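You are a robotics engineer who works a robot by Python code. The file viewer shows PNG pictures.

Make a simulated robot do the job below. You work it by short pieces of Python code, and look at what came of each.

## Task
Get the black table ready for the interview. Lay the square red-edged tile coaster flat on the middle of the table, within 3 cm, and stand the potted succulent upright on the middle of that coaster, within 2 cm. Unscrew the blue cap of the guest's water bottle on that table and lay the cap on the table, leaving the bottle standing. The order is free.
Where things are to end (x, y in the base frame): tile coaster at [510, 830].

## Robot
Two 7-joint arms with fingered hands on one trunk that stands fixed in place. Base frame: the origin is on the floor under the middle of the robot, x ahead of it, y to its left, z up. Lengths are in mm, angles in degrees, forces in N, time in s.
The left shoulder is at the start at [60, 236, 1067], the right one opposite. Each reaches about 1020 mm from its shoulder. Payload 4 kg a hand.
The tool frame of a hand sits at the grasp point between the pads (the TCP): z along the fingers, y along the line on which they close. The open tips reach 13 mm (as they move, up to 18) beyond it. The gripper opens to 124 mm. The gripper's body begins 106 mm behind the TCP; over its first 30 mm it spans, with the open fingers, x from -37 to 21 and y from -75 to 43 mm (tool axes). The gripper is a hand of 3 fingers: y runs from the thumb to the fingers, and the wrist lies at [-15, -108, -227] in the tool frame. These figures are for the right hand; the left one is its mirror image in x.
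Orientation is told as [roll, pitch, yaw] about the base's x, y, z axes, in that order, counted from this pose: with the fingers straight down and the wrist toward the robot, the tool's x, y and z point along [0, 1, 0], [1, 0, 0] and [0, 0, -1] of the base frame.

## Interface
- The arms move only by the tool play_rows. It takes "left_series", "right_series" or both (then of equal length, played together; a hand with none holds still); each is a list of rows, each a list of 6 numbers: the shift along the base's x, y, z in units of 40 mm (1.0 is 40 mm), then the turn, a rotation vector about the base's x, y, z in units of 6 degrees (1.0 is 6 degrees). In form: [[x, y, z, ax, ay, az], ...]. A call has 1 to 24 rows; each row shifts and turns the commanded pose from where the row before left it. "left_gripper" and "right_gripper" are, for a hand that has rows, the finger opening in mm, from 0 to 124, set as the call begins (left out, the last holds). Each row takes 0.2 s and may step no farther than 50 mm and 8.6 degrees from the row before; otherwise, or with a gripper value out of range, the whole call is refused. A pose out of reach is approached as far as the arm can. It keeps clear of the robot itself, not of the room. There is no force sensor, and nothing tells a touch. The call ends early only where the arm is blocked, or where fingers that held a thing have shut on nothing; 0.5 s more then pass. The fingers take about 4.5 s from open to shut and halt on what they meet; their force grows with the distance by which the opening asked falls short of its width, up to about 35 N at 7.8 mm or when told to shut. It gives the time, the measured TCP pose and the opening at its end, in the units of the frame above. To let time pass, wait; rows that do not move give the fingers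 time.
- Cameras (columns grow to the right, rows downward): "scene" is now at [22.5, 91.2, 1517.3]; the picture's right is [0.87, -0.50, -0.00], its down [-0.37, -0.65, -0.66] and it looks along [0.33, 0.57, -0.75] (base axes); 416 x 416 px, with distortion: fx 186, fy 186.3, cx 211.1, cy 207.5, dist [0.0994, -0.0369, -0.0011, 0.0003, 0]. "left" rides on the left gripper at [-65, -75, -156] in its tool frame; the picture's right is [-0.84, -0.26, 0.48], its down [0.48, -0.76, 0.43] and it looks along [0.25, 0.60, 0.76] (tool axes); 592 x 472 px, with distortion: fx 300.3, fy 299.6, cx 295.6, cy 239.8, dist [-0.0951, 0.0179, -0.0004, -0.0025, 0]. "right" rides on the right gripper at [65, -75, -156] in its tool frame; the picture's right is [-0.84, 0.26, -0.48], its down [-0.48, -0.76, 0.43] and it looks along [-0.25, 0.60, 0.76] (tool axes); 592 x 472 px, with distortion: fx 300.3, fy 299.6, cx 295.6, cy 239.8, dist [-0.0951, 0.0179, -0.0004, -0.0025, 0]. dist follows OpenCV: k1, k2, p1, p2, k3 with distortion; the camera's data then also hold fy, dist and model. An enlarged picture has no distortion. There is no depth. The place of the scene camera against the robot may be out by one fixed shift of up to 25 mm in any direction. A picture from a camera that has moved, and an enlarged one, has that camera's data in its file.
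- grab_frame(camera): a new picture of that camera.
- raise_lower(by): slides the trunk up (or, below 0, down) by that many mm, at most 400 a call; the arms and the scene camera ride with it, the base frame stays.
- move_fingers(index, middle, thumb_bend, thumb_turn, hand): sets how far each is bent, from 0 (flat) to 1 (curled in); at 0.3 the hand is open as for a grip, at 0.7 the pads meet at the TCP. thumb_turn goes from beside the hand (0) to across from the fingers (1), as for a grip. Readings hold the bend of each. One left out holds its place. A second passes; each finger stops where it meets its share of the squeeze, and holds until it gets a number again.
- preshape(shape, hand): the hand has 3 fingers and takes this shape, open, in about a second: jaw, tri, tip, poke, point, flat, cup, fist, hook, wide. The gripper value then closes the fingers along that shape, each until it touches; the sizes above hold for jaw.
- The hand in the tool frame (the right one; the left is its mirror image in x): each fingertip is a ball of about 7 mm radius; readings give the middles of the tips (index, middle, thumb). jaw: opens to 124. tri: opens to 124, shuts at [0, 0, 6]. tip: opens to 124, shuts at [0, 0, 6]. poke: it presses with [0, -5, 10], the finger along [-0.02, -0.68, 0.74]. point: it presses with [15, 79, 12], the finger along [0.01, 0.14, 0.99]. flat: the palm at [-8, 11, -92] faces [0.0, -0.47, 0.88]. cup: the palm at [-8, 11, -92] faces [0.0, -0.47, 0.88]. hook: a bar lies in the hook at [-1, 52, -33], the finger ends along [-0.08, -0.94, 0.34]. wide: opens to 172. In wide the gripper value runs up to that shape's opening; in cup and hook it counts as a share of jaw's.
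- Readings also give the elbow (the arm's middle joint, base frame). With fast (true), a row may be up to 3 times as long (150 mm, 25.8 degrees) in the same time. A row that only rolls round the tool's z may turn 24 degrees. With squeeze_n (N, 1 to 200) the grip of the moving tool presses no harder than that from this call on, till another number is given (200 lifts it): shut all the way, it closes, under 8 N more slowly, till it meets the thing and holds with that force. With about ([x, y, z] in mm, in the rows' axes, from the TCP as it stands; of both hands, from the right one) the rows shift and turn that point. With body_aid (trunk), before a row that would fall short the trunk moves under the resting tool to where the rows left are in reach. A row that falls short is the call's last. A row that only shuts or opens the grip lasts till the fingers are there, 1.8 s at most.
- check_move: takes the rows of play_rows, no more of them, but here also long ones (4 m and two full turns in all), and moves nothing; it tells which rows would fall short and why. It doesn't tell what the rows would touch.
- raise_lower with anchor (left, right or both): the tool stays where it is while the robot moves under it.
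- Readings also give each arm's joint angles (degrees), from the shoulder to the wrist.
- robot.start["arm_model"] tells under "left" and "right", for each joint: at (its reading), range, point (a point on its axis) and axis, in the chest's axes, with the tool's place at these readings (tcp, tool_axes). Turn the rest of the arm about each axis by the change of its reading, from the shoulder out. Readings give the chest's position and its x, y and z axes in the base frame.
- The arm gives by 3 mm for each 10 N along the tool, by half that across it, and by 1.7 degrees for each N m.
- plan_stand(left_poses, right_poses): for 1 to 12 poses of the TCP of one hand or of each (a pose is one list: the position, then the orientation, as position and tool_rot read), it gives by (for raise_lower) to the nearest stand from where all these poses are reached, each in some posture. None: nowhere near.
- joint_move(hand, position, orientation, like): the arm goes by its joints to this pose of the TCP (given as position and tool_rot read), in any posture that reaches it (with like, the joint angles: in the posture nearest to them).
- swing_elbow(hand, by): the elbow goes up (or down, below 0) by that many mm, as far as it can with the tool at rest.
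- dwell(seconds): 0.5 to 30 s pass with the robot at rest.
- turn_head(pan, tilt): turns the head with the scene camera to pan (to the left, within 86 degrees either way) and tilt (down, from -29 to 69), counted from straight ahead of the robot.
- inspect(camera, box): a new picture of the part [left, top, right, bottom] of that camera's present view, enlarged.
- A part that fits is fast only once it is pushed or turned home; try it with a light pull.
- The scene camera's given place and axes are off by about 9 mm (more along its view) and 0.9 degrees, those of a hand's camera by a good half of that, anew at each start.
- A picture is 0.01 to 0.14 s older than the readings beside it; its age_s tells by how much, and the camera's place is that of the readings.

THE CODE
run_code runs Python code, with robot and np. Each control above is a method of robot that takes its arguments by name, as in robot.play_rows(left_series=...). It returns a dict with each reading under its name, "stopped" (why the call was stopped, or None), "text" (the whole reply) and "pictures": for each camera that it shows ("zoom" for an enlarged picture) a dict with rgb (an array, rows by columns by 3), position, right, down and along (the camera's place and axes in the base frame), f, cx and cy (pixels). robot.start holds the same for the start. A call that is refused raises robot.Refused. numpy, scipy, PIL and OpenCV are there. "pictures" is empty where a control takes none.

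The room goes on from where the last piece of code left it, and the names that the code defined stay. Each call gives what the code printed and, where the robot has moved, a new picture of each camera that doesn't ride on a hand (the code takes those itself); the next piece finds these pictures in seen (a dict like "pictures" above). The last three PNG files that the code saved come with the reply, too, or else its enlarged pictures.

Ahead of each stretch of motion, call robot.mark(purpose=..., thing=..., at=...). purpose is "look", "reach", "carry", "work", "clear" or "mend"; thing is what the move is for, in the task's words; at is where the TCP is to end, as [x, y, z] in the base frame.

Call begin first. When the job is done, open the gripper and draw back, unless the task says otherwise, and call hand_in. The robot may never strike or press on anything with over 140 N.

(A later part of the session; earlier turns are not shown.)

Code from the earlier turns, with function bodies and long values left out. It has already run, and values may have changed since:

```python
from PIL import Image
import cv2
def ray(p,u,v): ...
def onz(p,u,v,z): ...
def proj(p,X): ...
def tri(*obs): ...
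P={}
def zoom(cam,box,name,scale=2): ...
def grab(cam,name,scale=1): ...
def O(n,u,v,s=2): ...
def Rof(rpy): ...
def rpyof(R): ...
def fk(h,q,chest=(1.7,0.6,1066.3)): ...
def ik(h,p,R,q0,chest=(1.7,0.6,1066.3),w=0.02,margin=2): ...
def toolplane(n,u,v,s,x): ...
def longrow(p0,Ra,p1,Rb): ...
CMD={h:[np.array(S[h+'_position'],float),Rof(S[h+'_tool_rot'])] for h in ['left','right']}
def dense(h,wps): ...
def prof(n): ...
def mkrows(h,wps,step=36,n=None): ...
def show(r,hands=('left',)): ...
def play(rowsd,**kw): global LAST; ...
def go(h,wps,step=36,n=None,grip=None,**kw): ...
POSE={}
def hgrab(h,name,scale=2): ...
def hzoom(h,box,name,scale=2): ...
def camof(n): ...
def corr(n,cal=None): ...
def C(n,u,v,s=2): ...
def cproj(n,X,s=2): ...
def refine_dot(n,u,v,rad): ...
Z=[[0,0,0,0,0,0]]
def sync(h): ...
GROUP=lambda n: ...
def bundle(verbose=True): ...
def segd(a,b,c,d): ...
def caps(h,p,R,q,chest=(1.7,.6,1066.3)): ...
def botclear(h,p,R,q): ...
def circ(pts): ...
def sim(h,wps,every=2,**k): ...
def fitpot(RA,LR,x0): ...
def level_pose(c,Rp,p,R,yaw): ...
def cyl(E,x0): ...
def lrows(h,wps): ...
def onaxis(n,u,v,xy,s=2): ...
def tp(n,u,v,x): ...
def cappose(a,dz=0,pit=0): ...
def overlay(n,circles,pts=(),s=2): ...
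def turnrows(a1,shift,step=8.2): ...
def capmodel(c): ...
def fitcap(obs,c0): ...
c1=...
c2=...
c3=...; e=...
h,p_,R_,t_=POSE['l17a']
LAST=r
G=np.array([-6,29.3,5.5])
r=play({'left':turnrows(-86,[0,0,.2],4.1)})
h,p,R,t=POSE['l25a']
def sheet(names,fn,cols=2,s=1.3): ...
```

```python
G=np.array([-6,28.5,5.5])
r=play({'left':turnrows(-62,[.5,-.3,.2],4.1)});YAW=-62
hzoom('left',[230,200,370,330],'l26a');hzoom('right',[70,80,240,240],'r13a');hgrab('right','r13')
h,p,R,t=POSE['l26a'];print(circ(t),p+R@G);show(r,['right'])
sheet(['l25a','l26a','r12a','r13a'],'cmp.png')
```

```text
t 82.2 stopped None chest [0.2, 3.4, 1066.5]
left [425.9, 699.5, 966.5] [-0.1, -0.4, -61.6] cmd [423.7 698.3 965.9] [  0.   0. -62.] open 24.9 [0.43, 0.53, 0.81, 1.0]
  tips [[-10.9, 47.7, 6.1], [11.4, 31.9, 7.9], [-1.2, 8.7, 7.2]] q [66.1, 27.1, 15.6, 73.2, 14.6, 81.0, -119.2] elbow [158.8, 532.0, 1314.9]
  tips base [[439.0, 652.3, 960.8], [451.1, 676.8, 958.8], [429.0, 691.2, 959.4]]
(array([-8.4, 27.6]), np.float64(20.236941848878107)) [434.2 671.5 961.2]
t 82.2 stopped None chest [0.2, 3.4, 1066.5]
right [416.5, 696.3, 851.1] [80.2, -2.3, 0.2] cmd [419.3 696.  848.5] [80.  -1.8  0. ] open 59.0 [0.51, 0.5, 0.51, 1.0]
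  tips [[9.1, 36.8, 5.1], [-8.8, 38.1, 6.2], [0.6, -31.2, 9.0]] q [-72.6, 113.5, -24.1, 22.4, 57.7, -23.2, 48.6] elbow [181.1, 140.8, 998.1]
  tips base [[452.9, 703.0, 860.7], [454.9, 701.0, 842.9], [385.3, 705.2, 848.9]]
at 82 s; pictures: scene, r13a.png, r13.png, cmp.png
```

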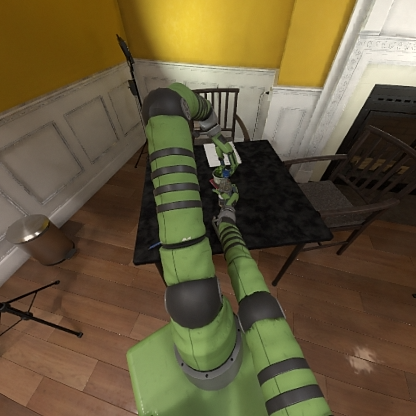

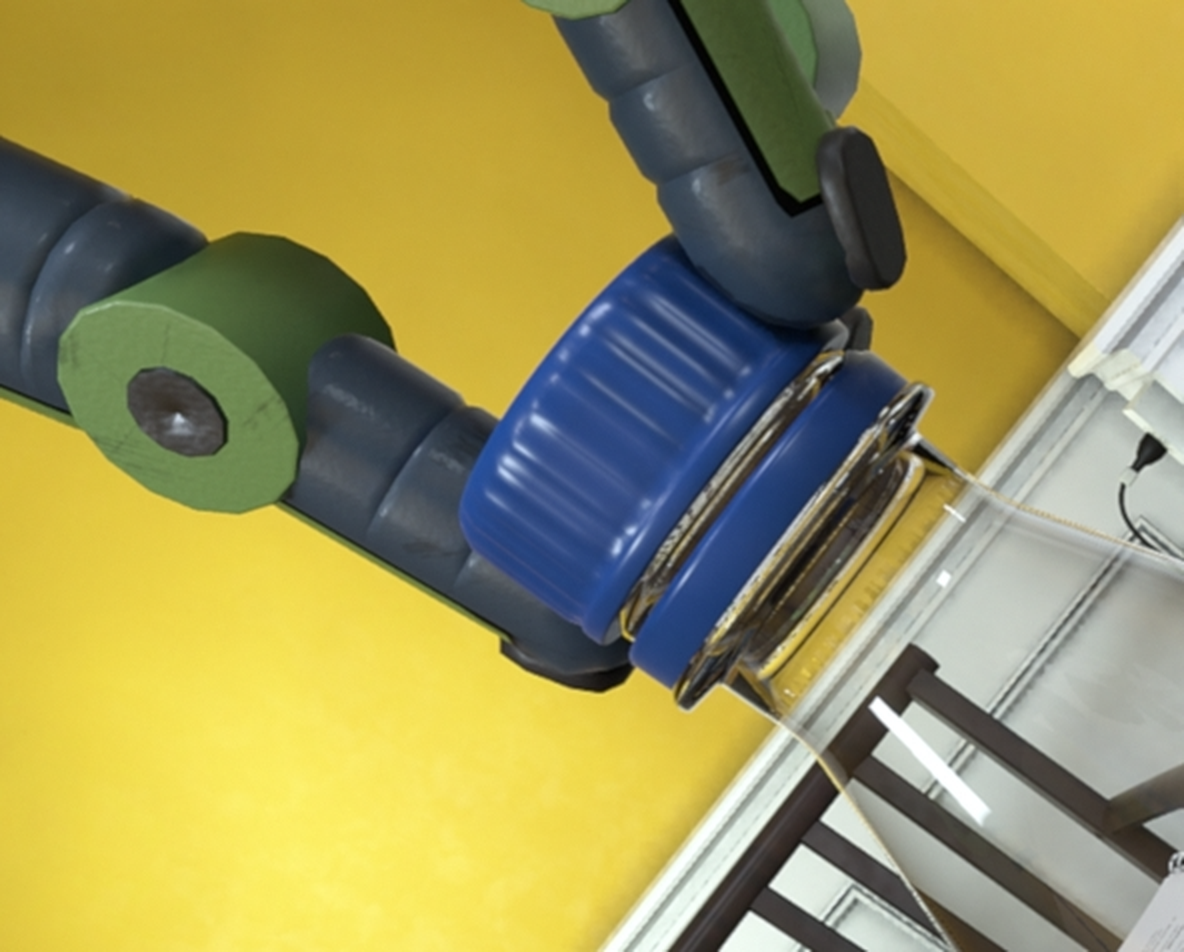

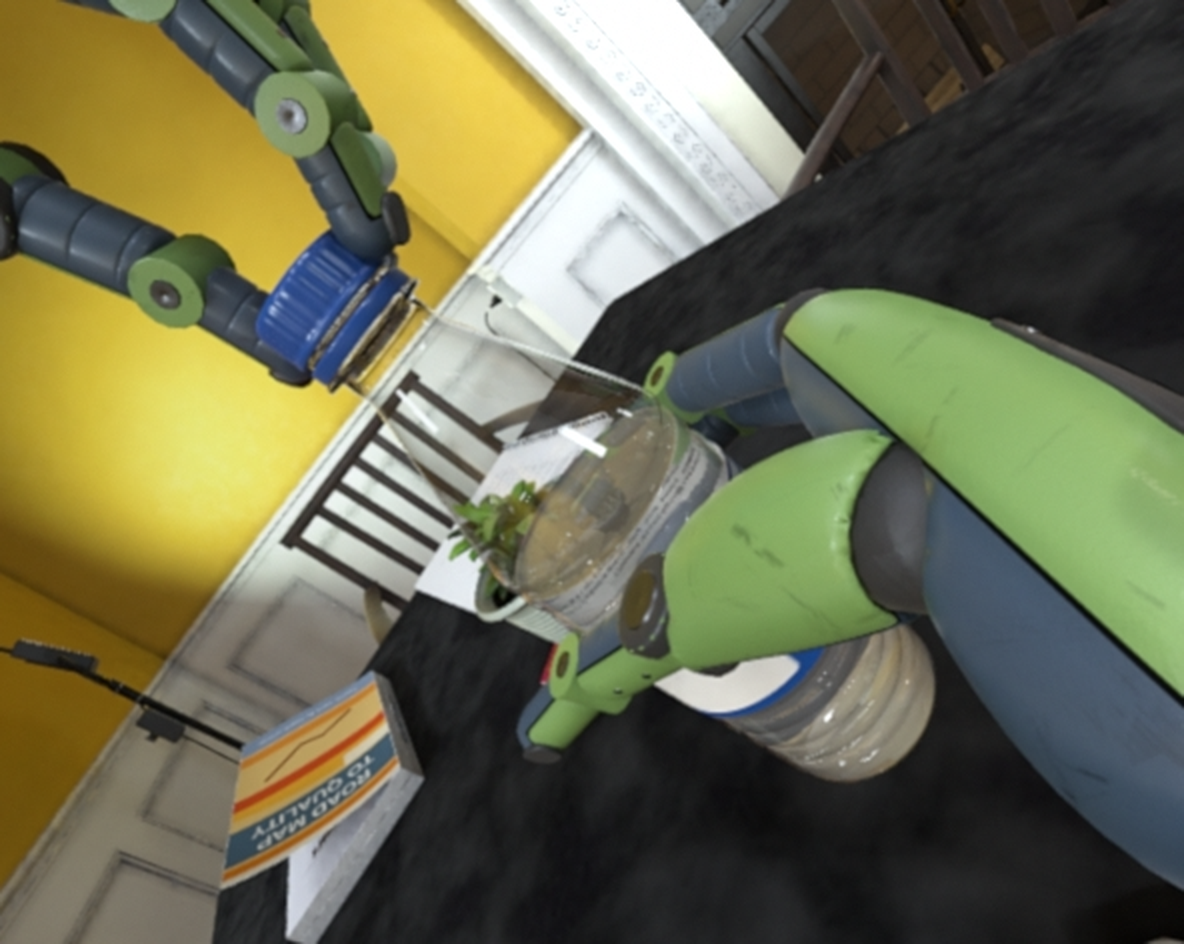

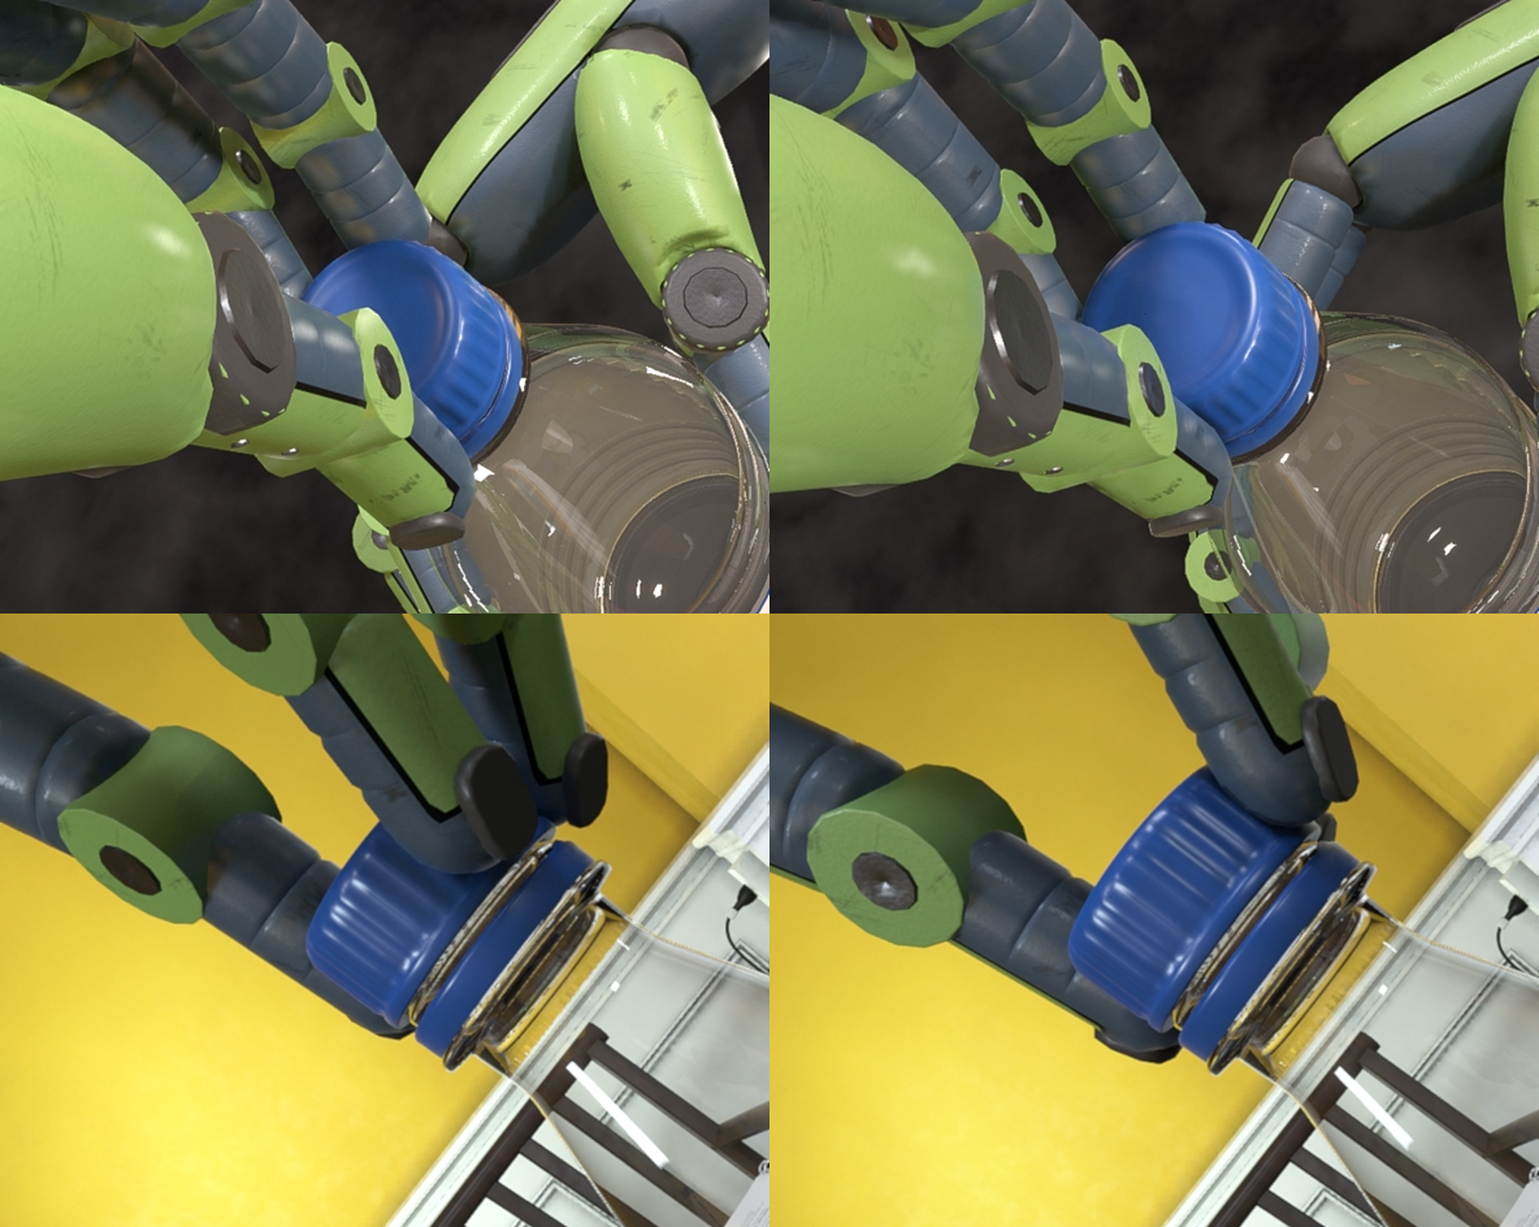

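```python
def bluefit(n,c0,pts): 
    # fit with the range fixed by the cap's size
    return fitcap({n:pts},c0)[0]
cc={'r8a':c1,'r9a':c2}
cc['r11a']=fitcap({'r11a':[(478,507),(515,417),(550,378),(853,317),(612,634),(550,589)]},c2)[0]
cc['r12a']=fitcap({'r12a':[(471,508),(510,417),(580,326),(845,317),(603,636),(540,588)]},c2)[0]
cc['r13a']=fitcap({'r13a':[(460,520),(500,422),(590,303),(670,236),(595,641),(530,595),(835,322)]},c2)[0]
cc['r7a']=np.array([431.8,669.3,966.2])
cc['r1a']=fitcap({'r1a':[(641,705),(730,565),(845,428),(962,478),(760,779),(700,750)]},c2)[0]
print(cc)
def unwrap(n,c,a0=170,a1=320):
    a=np.radians(np.linspace(a0,a1,1000));z=np.linspace(2,-24,200)
    A,Zz=np.meshgrid(a,z);X=np.stack([np.cos(A)*15.3,np.sin(A)*15.3,Zz],-1).reshape(-1,3)+c
    uv=proj(corr(n),X).reshape(200,1000,2).astype(np.float32)
    return cv2.remap(P[n]['rgb'],uv[...,0],uv[...,1],cv2.INTER_CUBIC)
Image.fromarray(np.concatenate([unwrap(n,cc[n]) for n in ['r1a','r7a','r8a','r9a','r12a','r13a']])).save('unw.png')
```

```text
{'r8a': array([441.4, 667.2, 967.2]), 'r9a': array([434.2, 668.8, 966.3]), 'r11a': array([433.1, 666.8, 966.2]), 'r12a': array([433.7, 668.5, 967.2]), 'r13a': array([431.2, 667.3, 967.4]), 'r7a': array([431.8, 669.3, 966.2]), 'r1a': array([430.3, 674.3, 966.2])}
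at 82 s; pictures: unw.png
```

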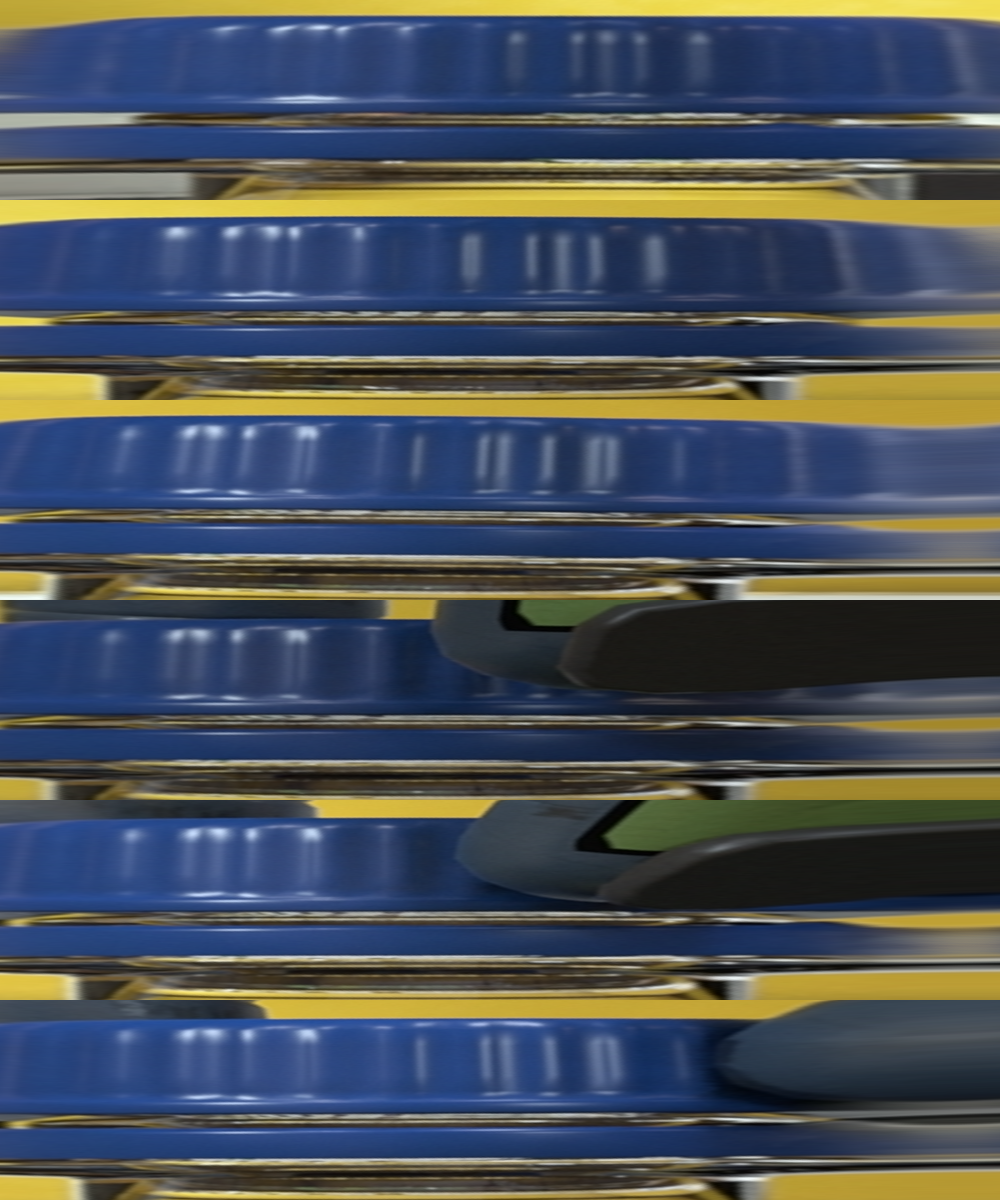

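```python
print(LAST['text'])
def edges(n,c,a0=200,a1=232):
    a=np.radians(np.linspace(a0,a1,100));z=np.linspace(2,-22,961)
    A,Zz=np.meshgrid(a,z);X=np.stack([np.cos(A)*15.3,np.sin(A)*15.3,Zz],-1).reshape(-1,3)+c
    uv=proj(corr(n),X).reshape(961,100,2).astype(np.float32)
    im=cv2.remap(P[n]['rgb'].astype(np.float32),uv[...,0],uv[...,1],cv2.INTER_CUBIC)
    b=((im[...,2]-im[...,0])/(im.sum(-1)+1)).mean(1)-0.17
    i=np.where(b[:-1]*b[1:]<0)[0];return z[i].round(2)
for n in ['r7a','r8a','r9a','r11a','r12a','r13a']:
    e=edges(n,cc[n]);print(n,e.tolist(),np.diff(e).round(2).tolist())
hzoom('right',[120,105,220,200],'r13z')
```

```text
time_s: 82.2
left_position: [425.9, 699.5, 966.5]
left_tool_rot: [-0.1, -0.4, -61.6]
left_opening: 24.9
left_shape: fingers
left_bend: [0.43, 0.53, 0.81, 1.0]
left_fingertips: [[-10.9, 47.7, 6.1], [11.4, 31.9, 7.9], [-1.2, 8.7, 7.2]]
left_joint angles: [66.1, 27.1, 15.6, 73.2, 14.6, 81.0, -119.2]
left_elbow: [158.8, 532.0, 1314.9]
right_position: [416.5, 696.3, 851.1]
right_tool_rot: [80.2, -2.3, 0.2]
right_opening: 59.0
right_shape: jaw
right_bend: [0.51, 0.5, 0.51, 1.0]
right_fingertips: [[9.1, 36.8, 5.1], [-8.8, 38.1, 6.2], [0.6, -31.2, 9.0]]
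right_joint angles: [-72.6, 113.5, -24.1, 22.4, 57.7, -23.2, 48.6]
right_elbow: [181.1, 140.8, 998.1]
left joints allow a turn about the tool's z of: [80.0, -90.0]
trunk travel left (down, up): [-430.0, 160.0]
chest position: [0.2, 3.4, 1066.5]
chest axes: [[1.0, 0.0, -0.0008], [0.0, 1.0, -0.0024], [0.0008, 0.0024, 1.0]]
head pan, tilt: [60.3, 48.6]
r7a [-0.23, -12.4, -14.3, -18.23] [-12.17, -1.9, -3.93]
r8a [-0.08, -12.2, -14.08, -18.0] [-12.12, -1.88, -3.92]
r9a [-0.23, -12.88, -14.8, -18.75] [-12.65, -1.92, -3.95]
r11a [-0.35, -1.3, -4.75, -12.48, -14.38, -18.25] [-0.95, -3.45, -7.73, -1.9, -3.87]
r12a [-0.33, -12.45, -14.3, -18.18] [-12.12, -1.85, -3.88]
r13a [-0.43, -12.78, -14.6, -18.58] [-12.35, -1.82, -3.98]
at 82 s; pictures: r13z.png
```

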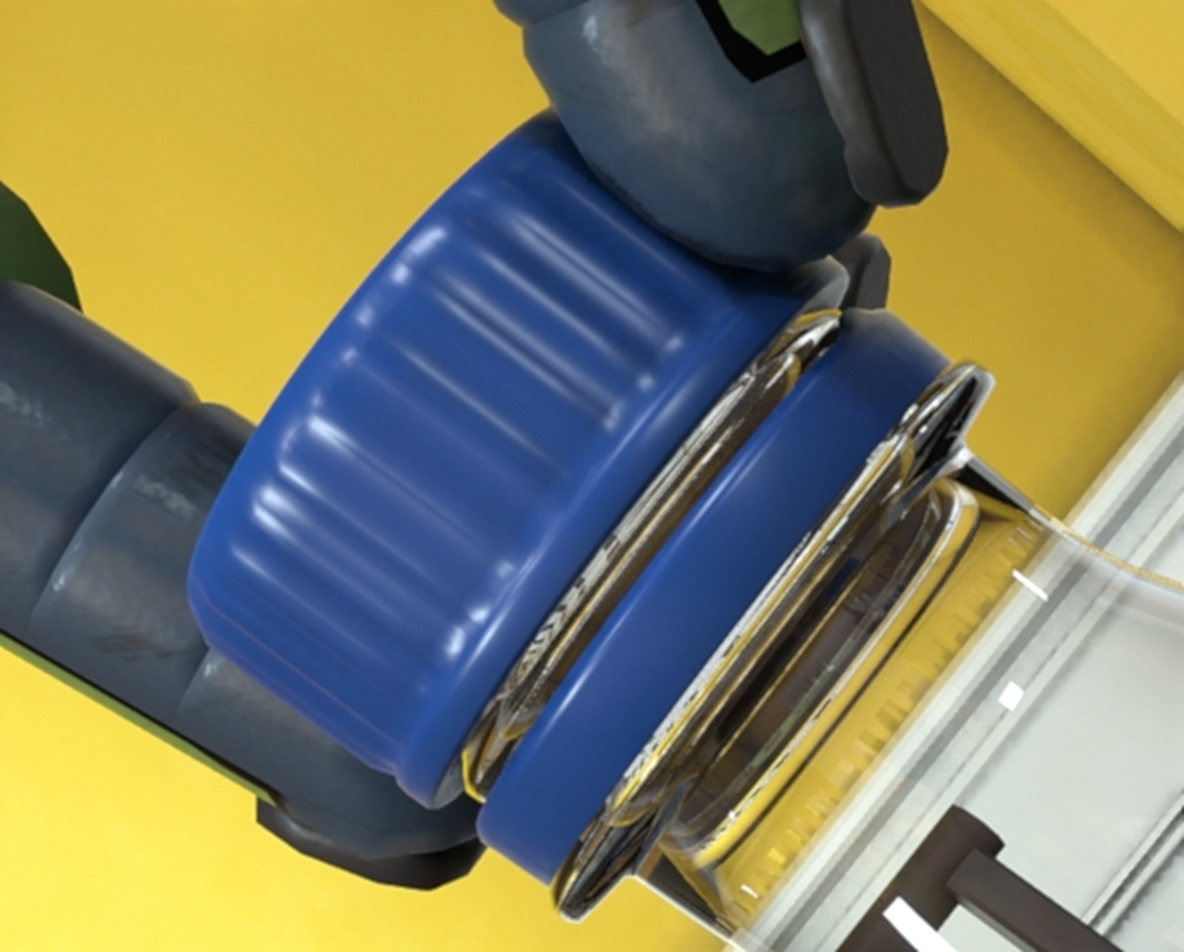

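```python
G=np.array([-7.5,28.5,5.5])
r=play({'left':turnrows(-57.5,[0,0,0],2.5)});YAW=-57.5
hzoom('left',[230,200,370,330],'l27a');hzoom('right',[70,80,240,240],'r14a');hzoom('right',[120,105,220,200],'r14z')
h,p,R,t=POSE['l27a'];print(circ(t),p+R@G);show(r,['right'])
sheet(['l26a','l27a','r13z','r14z'],'cmp.png')
```

```text
t 83.0 stopped None chest [0.2, 3.4, 1066.5]
left [423.9, 699.4, 966.8] [-0.1, -0.5, -57.3] cmd [421.4 697.7 965.9] [  0.    0.  -57.5] open 24.8 [0.43, 0.53, 0.81, 1.0]
  tips [[-11.2, 47.1, 6.5], [11.2, 31.5, 8.7], [-1.2, 8.7, 7.2]] q [66.9, 25.7, 15.3, 75.4, 16.6, 78.3, -117.3] elbow [150.0, 529.3, 1325.6]
  tips base [[439.9, 653.7, 960.7], [450.4, 678.9, 958.4], [427.6, 691.4, 959.7]]
(array([-8.3, 27.3]), np.float64(19.96146492115643)) [433.  671.3 961.6]
t 83.0 stopped None chest [0.2, 3.4, 1066.5]
right [416.2, 696.4, 851.2] [80.2, -2.3, 0.3] cmd [419.3 696.  848.5] [80.  -1.8  0. ] open 59.2 [0.51, 0.5, 0.51, 1.0]
  tips [[9.1, 36.8, 5.1], [-8.8, 38.1, 6.2], [0.6, -31.2, 9.0]] q [-72.6, 113.5, -24.1, 22.4, 57.6, -23.3, 48.7] elbow [181.1, 140.8, 998.1]
  tips base [[452.6, 703.2, 860.8], [454.6, 701.2, 843.0], [385.0, 705.2, 849.0]]
at 83 s; pictures: scene, r14a.png, r14z.png, cmp.png
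```

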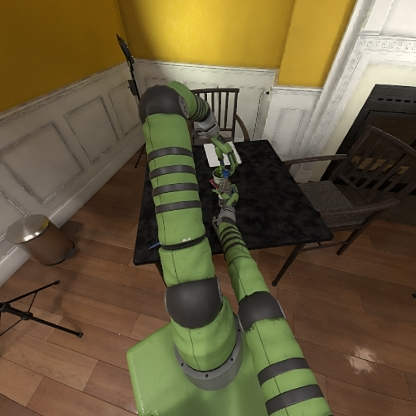

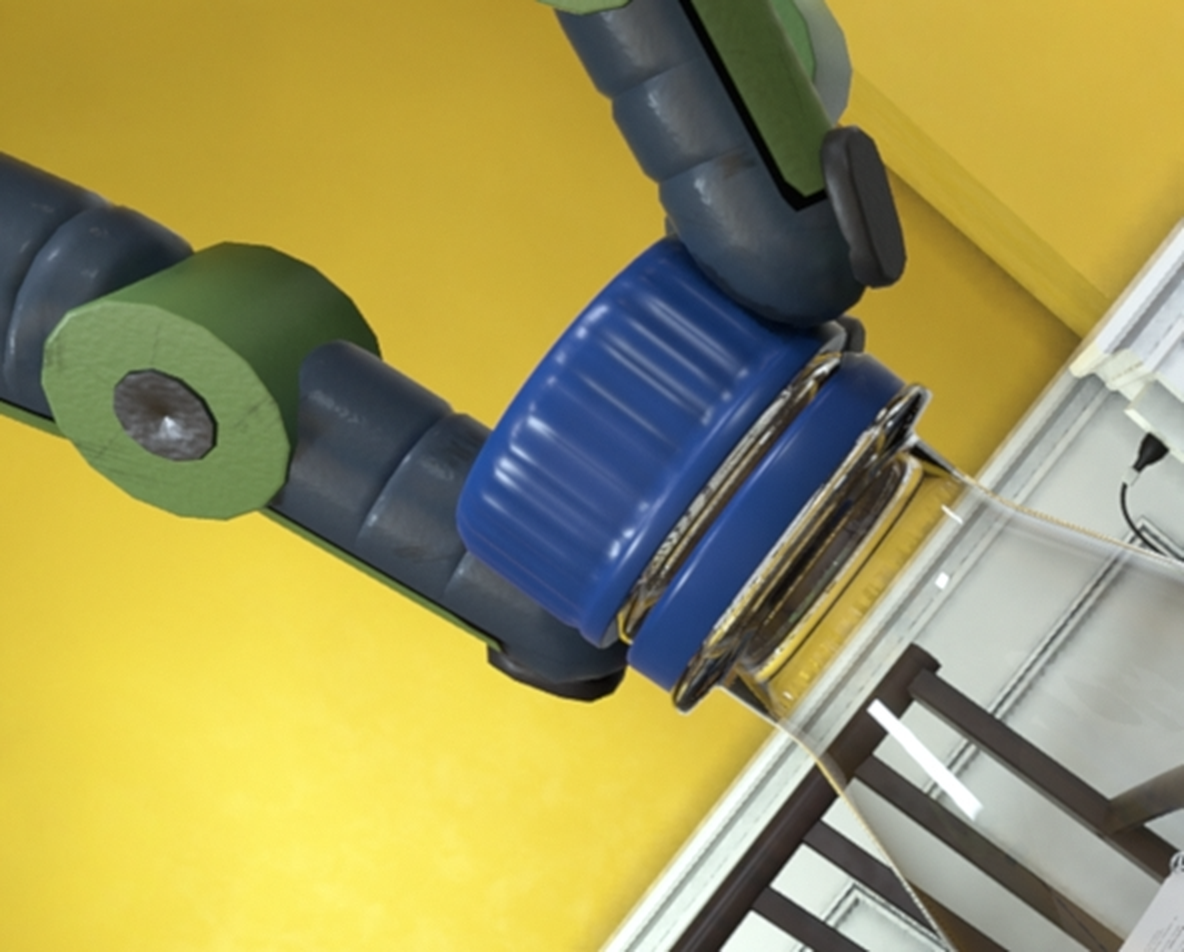

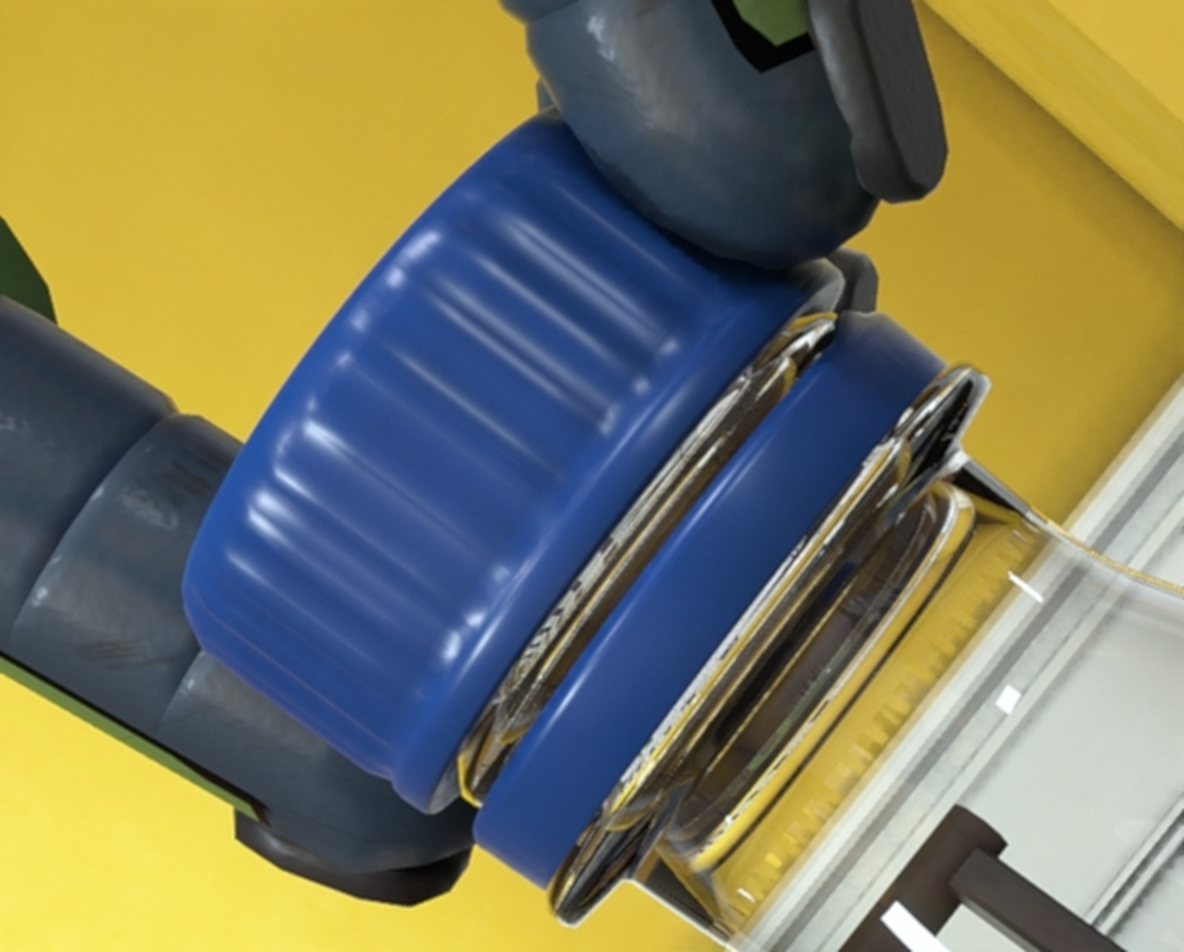

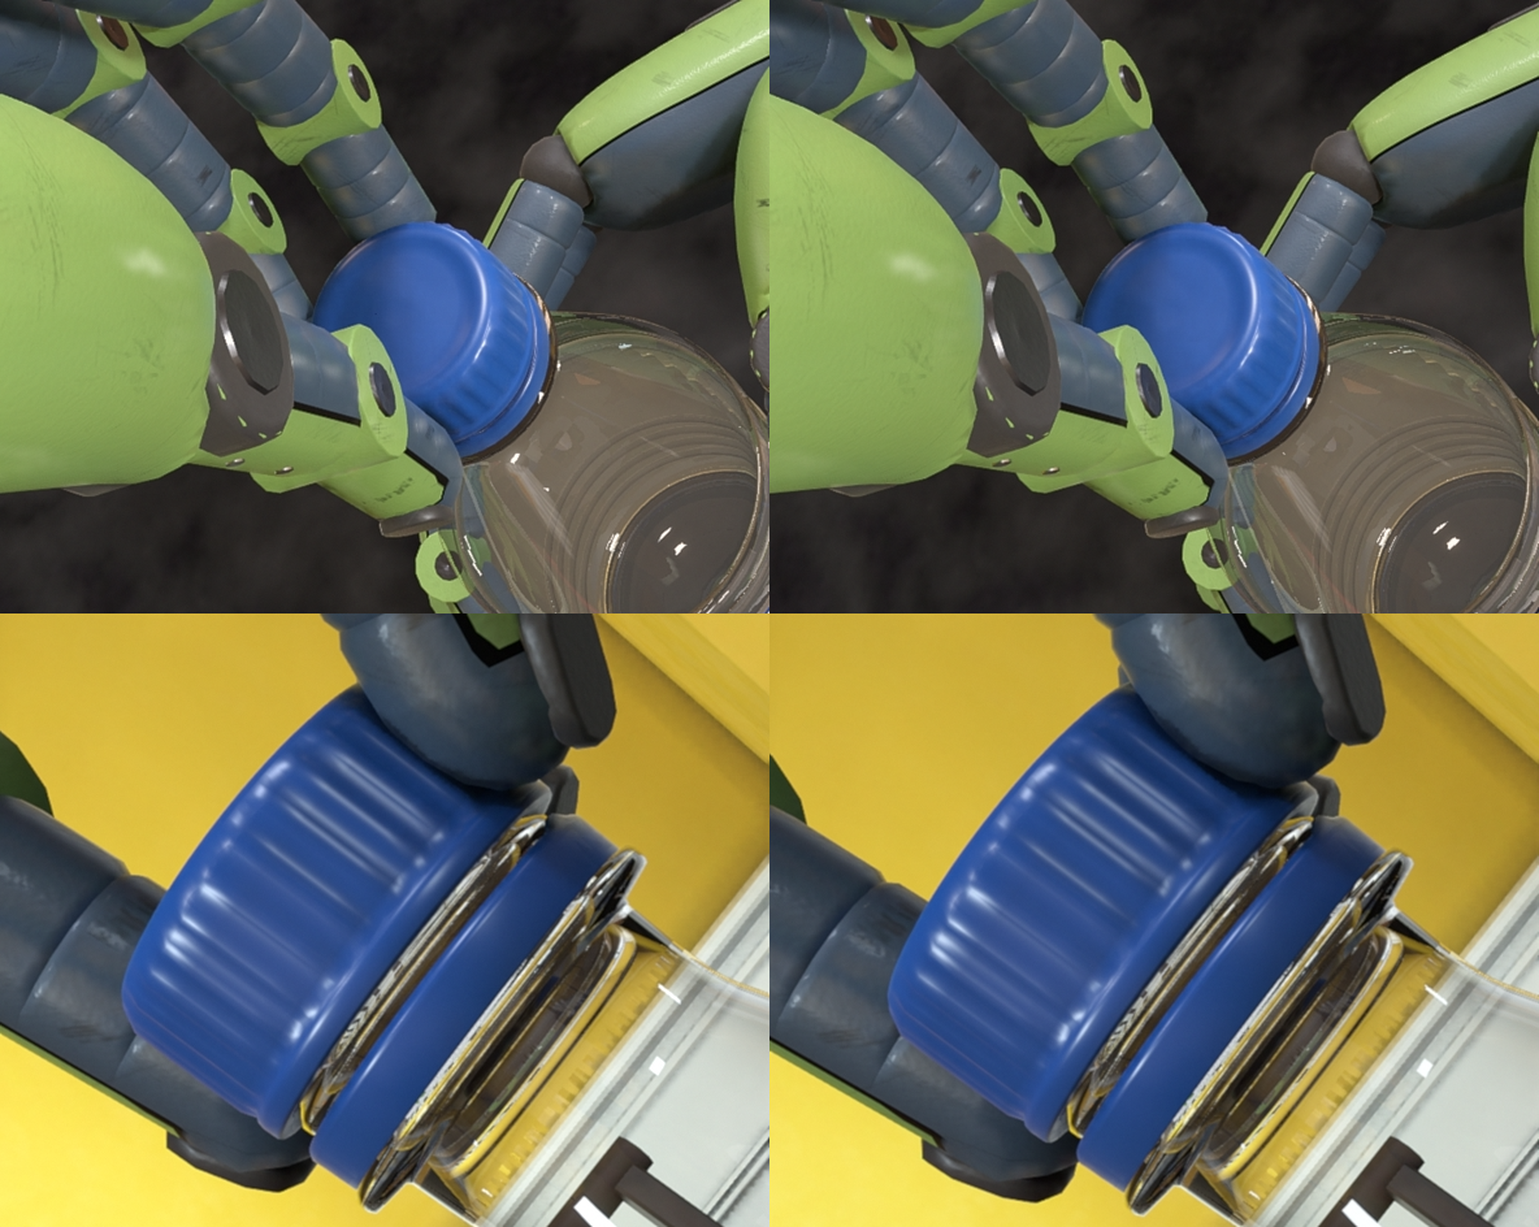

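```python
h,p,R,t=POSE['l27a'];cen=p+R@np.r_[circ(t)[0],5];print(cen)
robot.mark(purpose='mend',thing='blue cap',at=[426,679,955])
G=np.array([0,10,-3.3]);PIT=-17
CAP=np.array([432.3-1.8,670.5-1.2,961.3-.5])
wps=[cappose(-65,0,PIT)]
print(robot.check_move(left_series=lrows('left',wps+[cappose(a,0,PIT) for a in range(-45,220,20)]))['text'])
r=play({'left':Z},left_gripper=84,squeeze_n=200)
r=go('left',wps,step=28);YAW=-65
hzoom('left',[230,220,390,380],'l28a');hgrab('right','r15')
h,p,R,t=POSE['l28a'];print(p+R@G)
```

```text
[431.7 671.8 962.1]
left hand would fall short: row 15 (row 15: joint 6 at its end (1 is at the shoulder); short by 3.0 mm and 19.0 degrees; the last pose is in reach with the trunk moved by 150.0 mm; with body_aid the robot looks for a place from which the rows are in reach)
left fingertips at the last pose, as now bent (base frame): [[394.0, 657.0, 963.0], [419.0, 646.0, 957.0], [430.0, 669.0, 951.0]]
t 84.9 stopped None chest [0.5, 3.8, 1066.5]
left [423.6, 697.6, 965.8] [-0.2, -0.3, -57.3] cmd [421.4 697.7 965.9] [  0.    0.  -57.5] open 99.5 [0.31, 0.43, 0.37, 0.99]
  tips [[-8.0, 66.6, 5.0], [8.2, 49.1, 3.8], [-0.6, -48.9, 5.3]] q [66.9, 25.5, 15.2, 75.8, 16.6, 78.0, -117.2] elbow [150.1, 529.0, 1323.6]
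  tips base [[452.8, 637.2, 961.2], [457.0, 660.7, 962.2], [396.7, 738.4, 960.2]]
t 86.4 stopped None chest [0.4, 3.8, 1066.5]
left [427.8, 677.7, 956.5] [0.2, -16.8, -64.5] cmd [426.9 677.1 954.7] [  0. -17. -65.] open 84.9 [0.43, 0.43, 0.43, 0.99]
  tips [[-8.1, 49.1, 4.4], [8.2, 49.1, 3.8], [-0.4, -50.1, 3.5]] q [71.5, 33.3, 19.1, 69.4, 23.9, 91.1, -125.1] elbow [151.3, 561.3, 1279.6]
  tips base [[441.3, 630.6, 966.5], [455.9, 637.8, 967.1], [407.2, 719.9, 938.7]]
[431.5 669.9 962.5]
at 86 s; pictures: scene, l28a.png, r15.png
```

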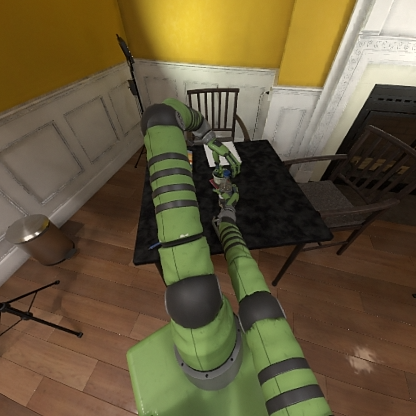

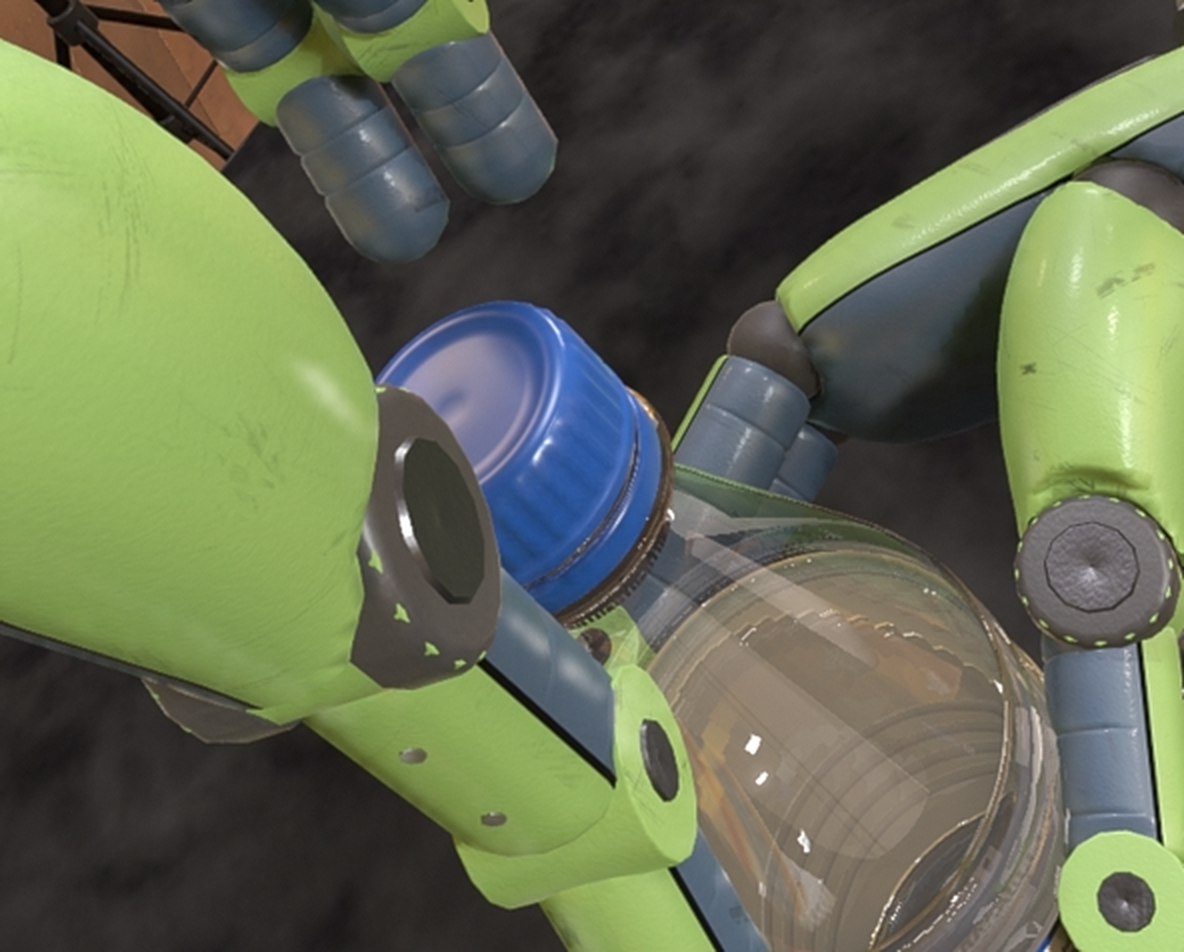

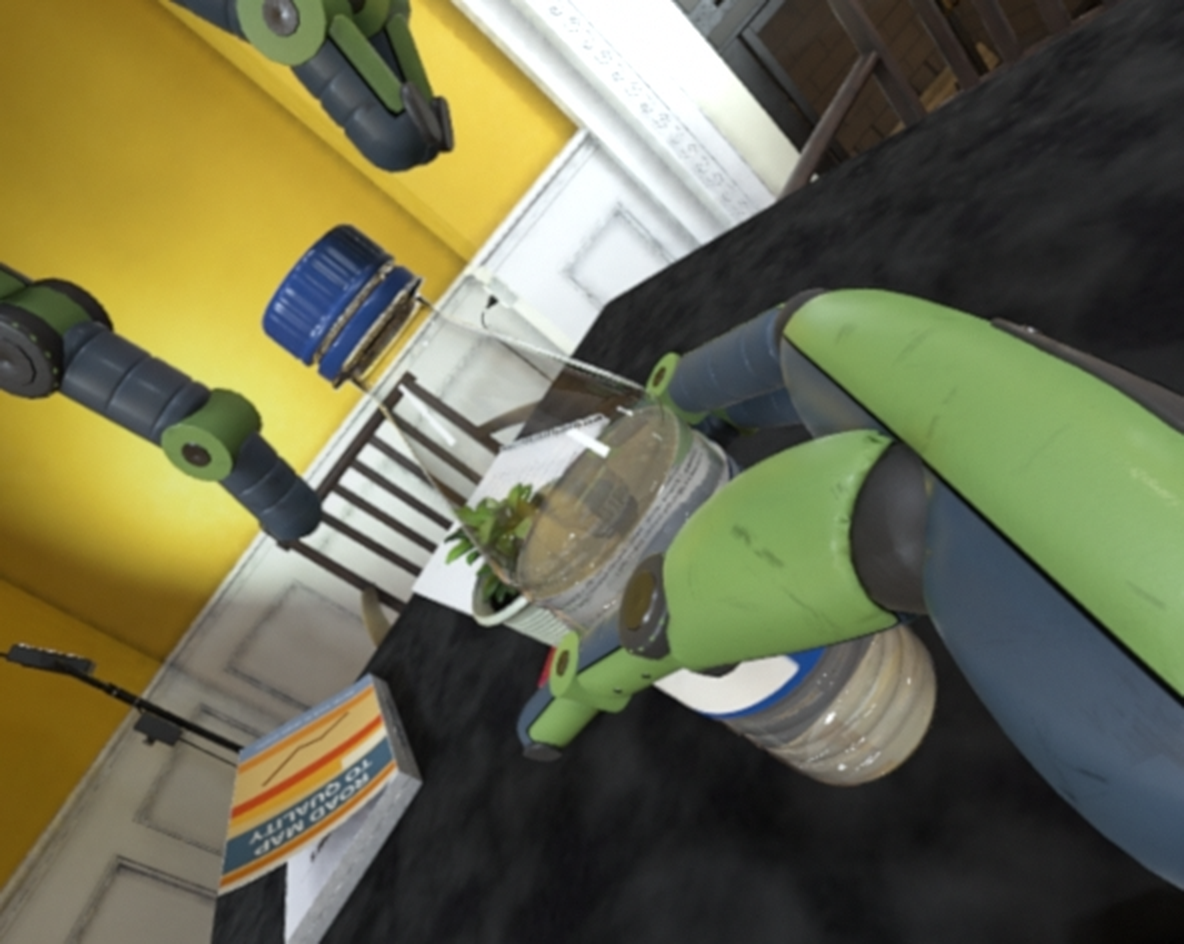

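```python
c4,e=fitcap({'l28a':[(385,367),(440,320),(510,301),(560,318),(610,369)],'r15':[(263,322),(300,257),(345,225),(390,259),(312,366),(288,350)]},c2);print(c4,e,R.T@(c4-p),R.T@(c4-[0,0,5.2]-p))
X=tri(C('l28a',452,400),C('r15',302,277));print(X,R.T@(X[0]-[0,0,5.2]-p))
X=tri(C('l28a',661,760),C('r15',195,453));print('ip pin',X,R.T@(X[0]-p))
print(cproj('r15',p+t@R.T),cproj('l28a',p+t@R.T))
```

```text
[434.9 669.8 967. ] [-0.5 -0.5 -0.3 -0.2  0.2  0.3  0.2  0.5  0.6 -0.6  0.1] [ 3.  12.8 -7.1] [ 3.  11.3 -2.1]
(array([434.5, 669.4, 967.2]), [np.float64(0.8782529344072466), np.float64(0.8782529344072624)]) [ 2.5 11.5 -2.2]
ip pin (array([401.9, 706. , 963.3]), [np.float64(0.03705327916125981), np.float64(0.037053279161271026)]) [-11.2 -33.1 -17.2]
[[386.3 131. ]
 [405.7 128.2]
 [286.7 511.9]] [[ 504.   149.1]
 [ 393.9  209.2]
 [ 712.2 1025.6]]
at 86 s; pictures: none, as the robot has not moved
```

```python
r=go('left',[(CMD['left'][0]+R@[2.6,1.2,1.2],CMD['left'][1])],n=2,grip=0,squeeze_n=200)
r=play({'left':Z})
hzoom('left',[230,220,390,380],'l29a');hzoom('right',[70,80,240,240],'r16a');show(r,['right'])
```

```text
t 87.3 stopped None chest [0.4, 3.8, 1066.5]
left [432.2, 677.3, 954.3] [0.2, -16.8, -64.5] cmd [429.9 676.9 953.9] [  0. -17. -65.] open 60.3 [0.51, 0.51, 0.5, 1.0]
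  tips [[-7.7, 37.1, 5.6], [8.7, 36.7, 4.1], [-0.3, -36.8, 6.4]] q [71.1, 33.8, 19.2, 68.9, 23.9, 91.0, -124.8] elbow [154.1, 564.4, 1276.2]
  tips base [[441.3, 640.5, 959.6], [455.7, 648.3, 961.0], [417.6, 707.3, 937.5]]
t 88.3 stopped None chest [0.4, 3.8, 1066.5]
left [432.2, 677.0, 954.5] [0.2, -17.0, -64.6] cmd [429.9 676.9 953.9] [  0. -17. -65.] open 34.0 [0.58, 0.58, 0.6, 1.0]
  tips [[-7.7, 26.1, 4.3], [9.0, 26.1, 5.0], [-0.2, -21.7, 8.1]] q [71.1, 33.7, 19.2, 69.0, 23.9, 91.0, -124.9] elbow [154.1, 564.4, 1276.2]
  tips base [[436.5, 650.0, 958.0], [451.7, 657.0, 957.4], [424.2, 693.5, 940.4]]
t 88.3 stopped None chest [0.4, 3.8, 1066.5]
right [418.0, 695.6, 852.0] [80.0, -1.8, 0.0] cmd [419.3 696.  848.5] [80.  -1.8  0. ] open 59.5 [0.5, 0.5, 0.51, 1.0]
  tips [[7.8, 38.2, 5.4], [-8.8, 38.1, 6.2], [-0.5, -31.0, 9.2]] q [-72.5, 113.4, -23.9, 22.2, 58.2, -23.1, 48.1] elbow [178.9, 138.5, 994.4]
  tips base [[456.0, 702.3, 859.9], [456.4, 700.2, 843.5], [387.1, 704.6, 848.9]]
at 88 s; pictures: scene, l29a.png, r16a.png
```

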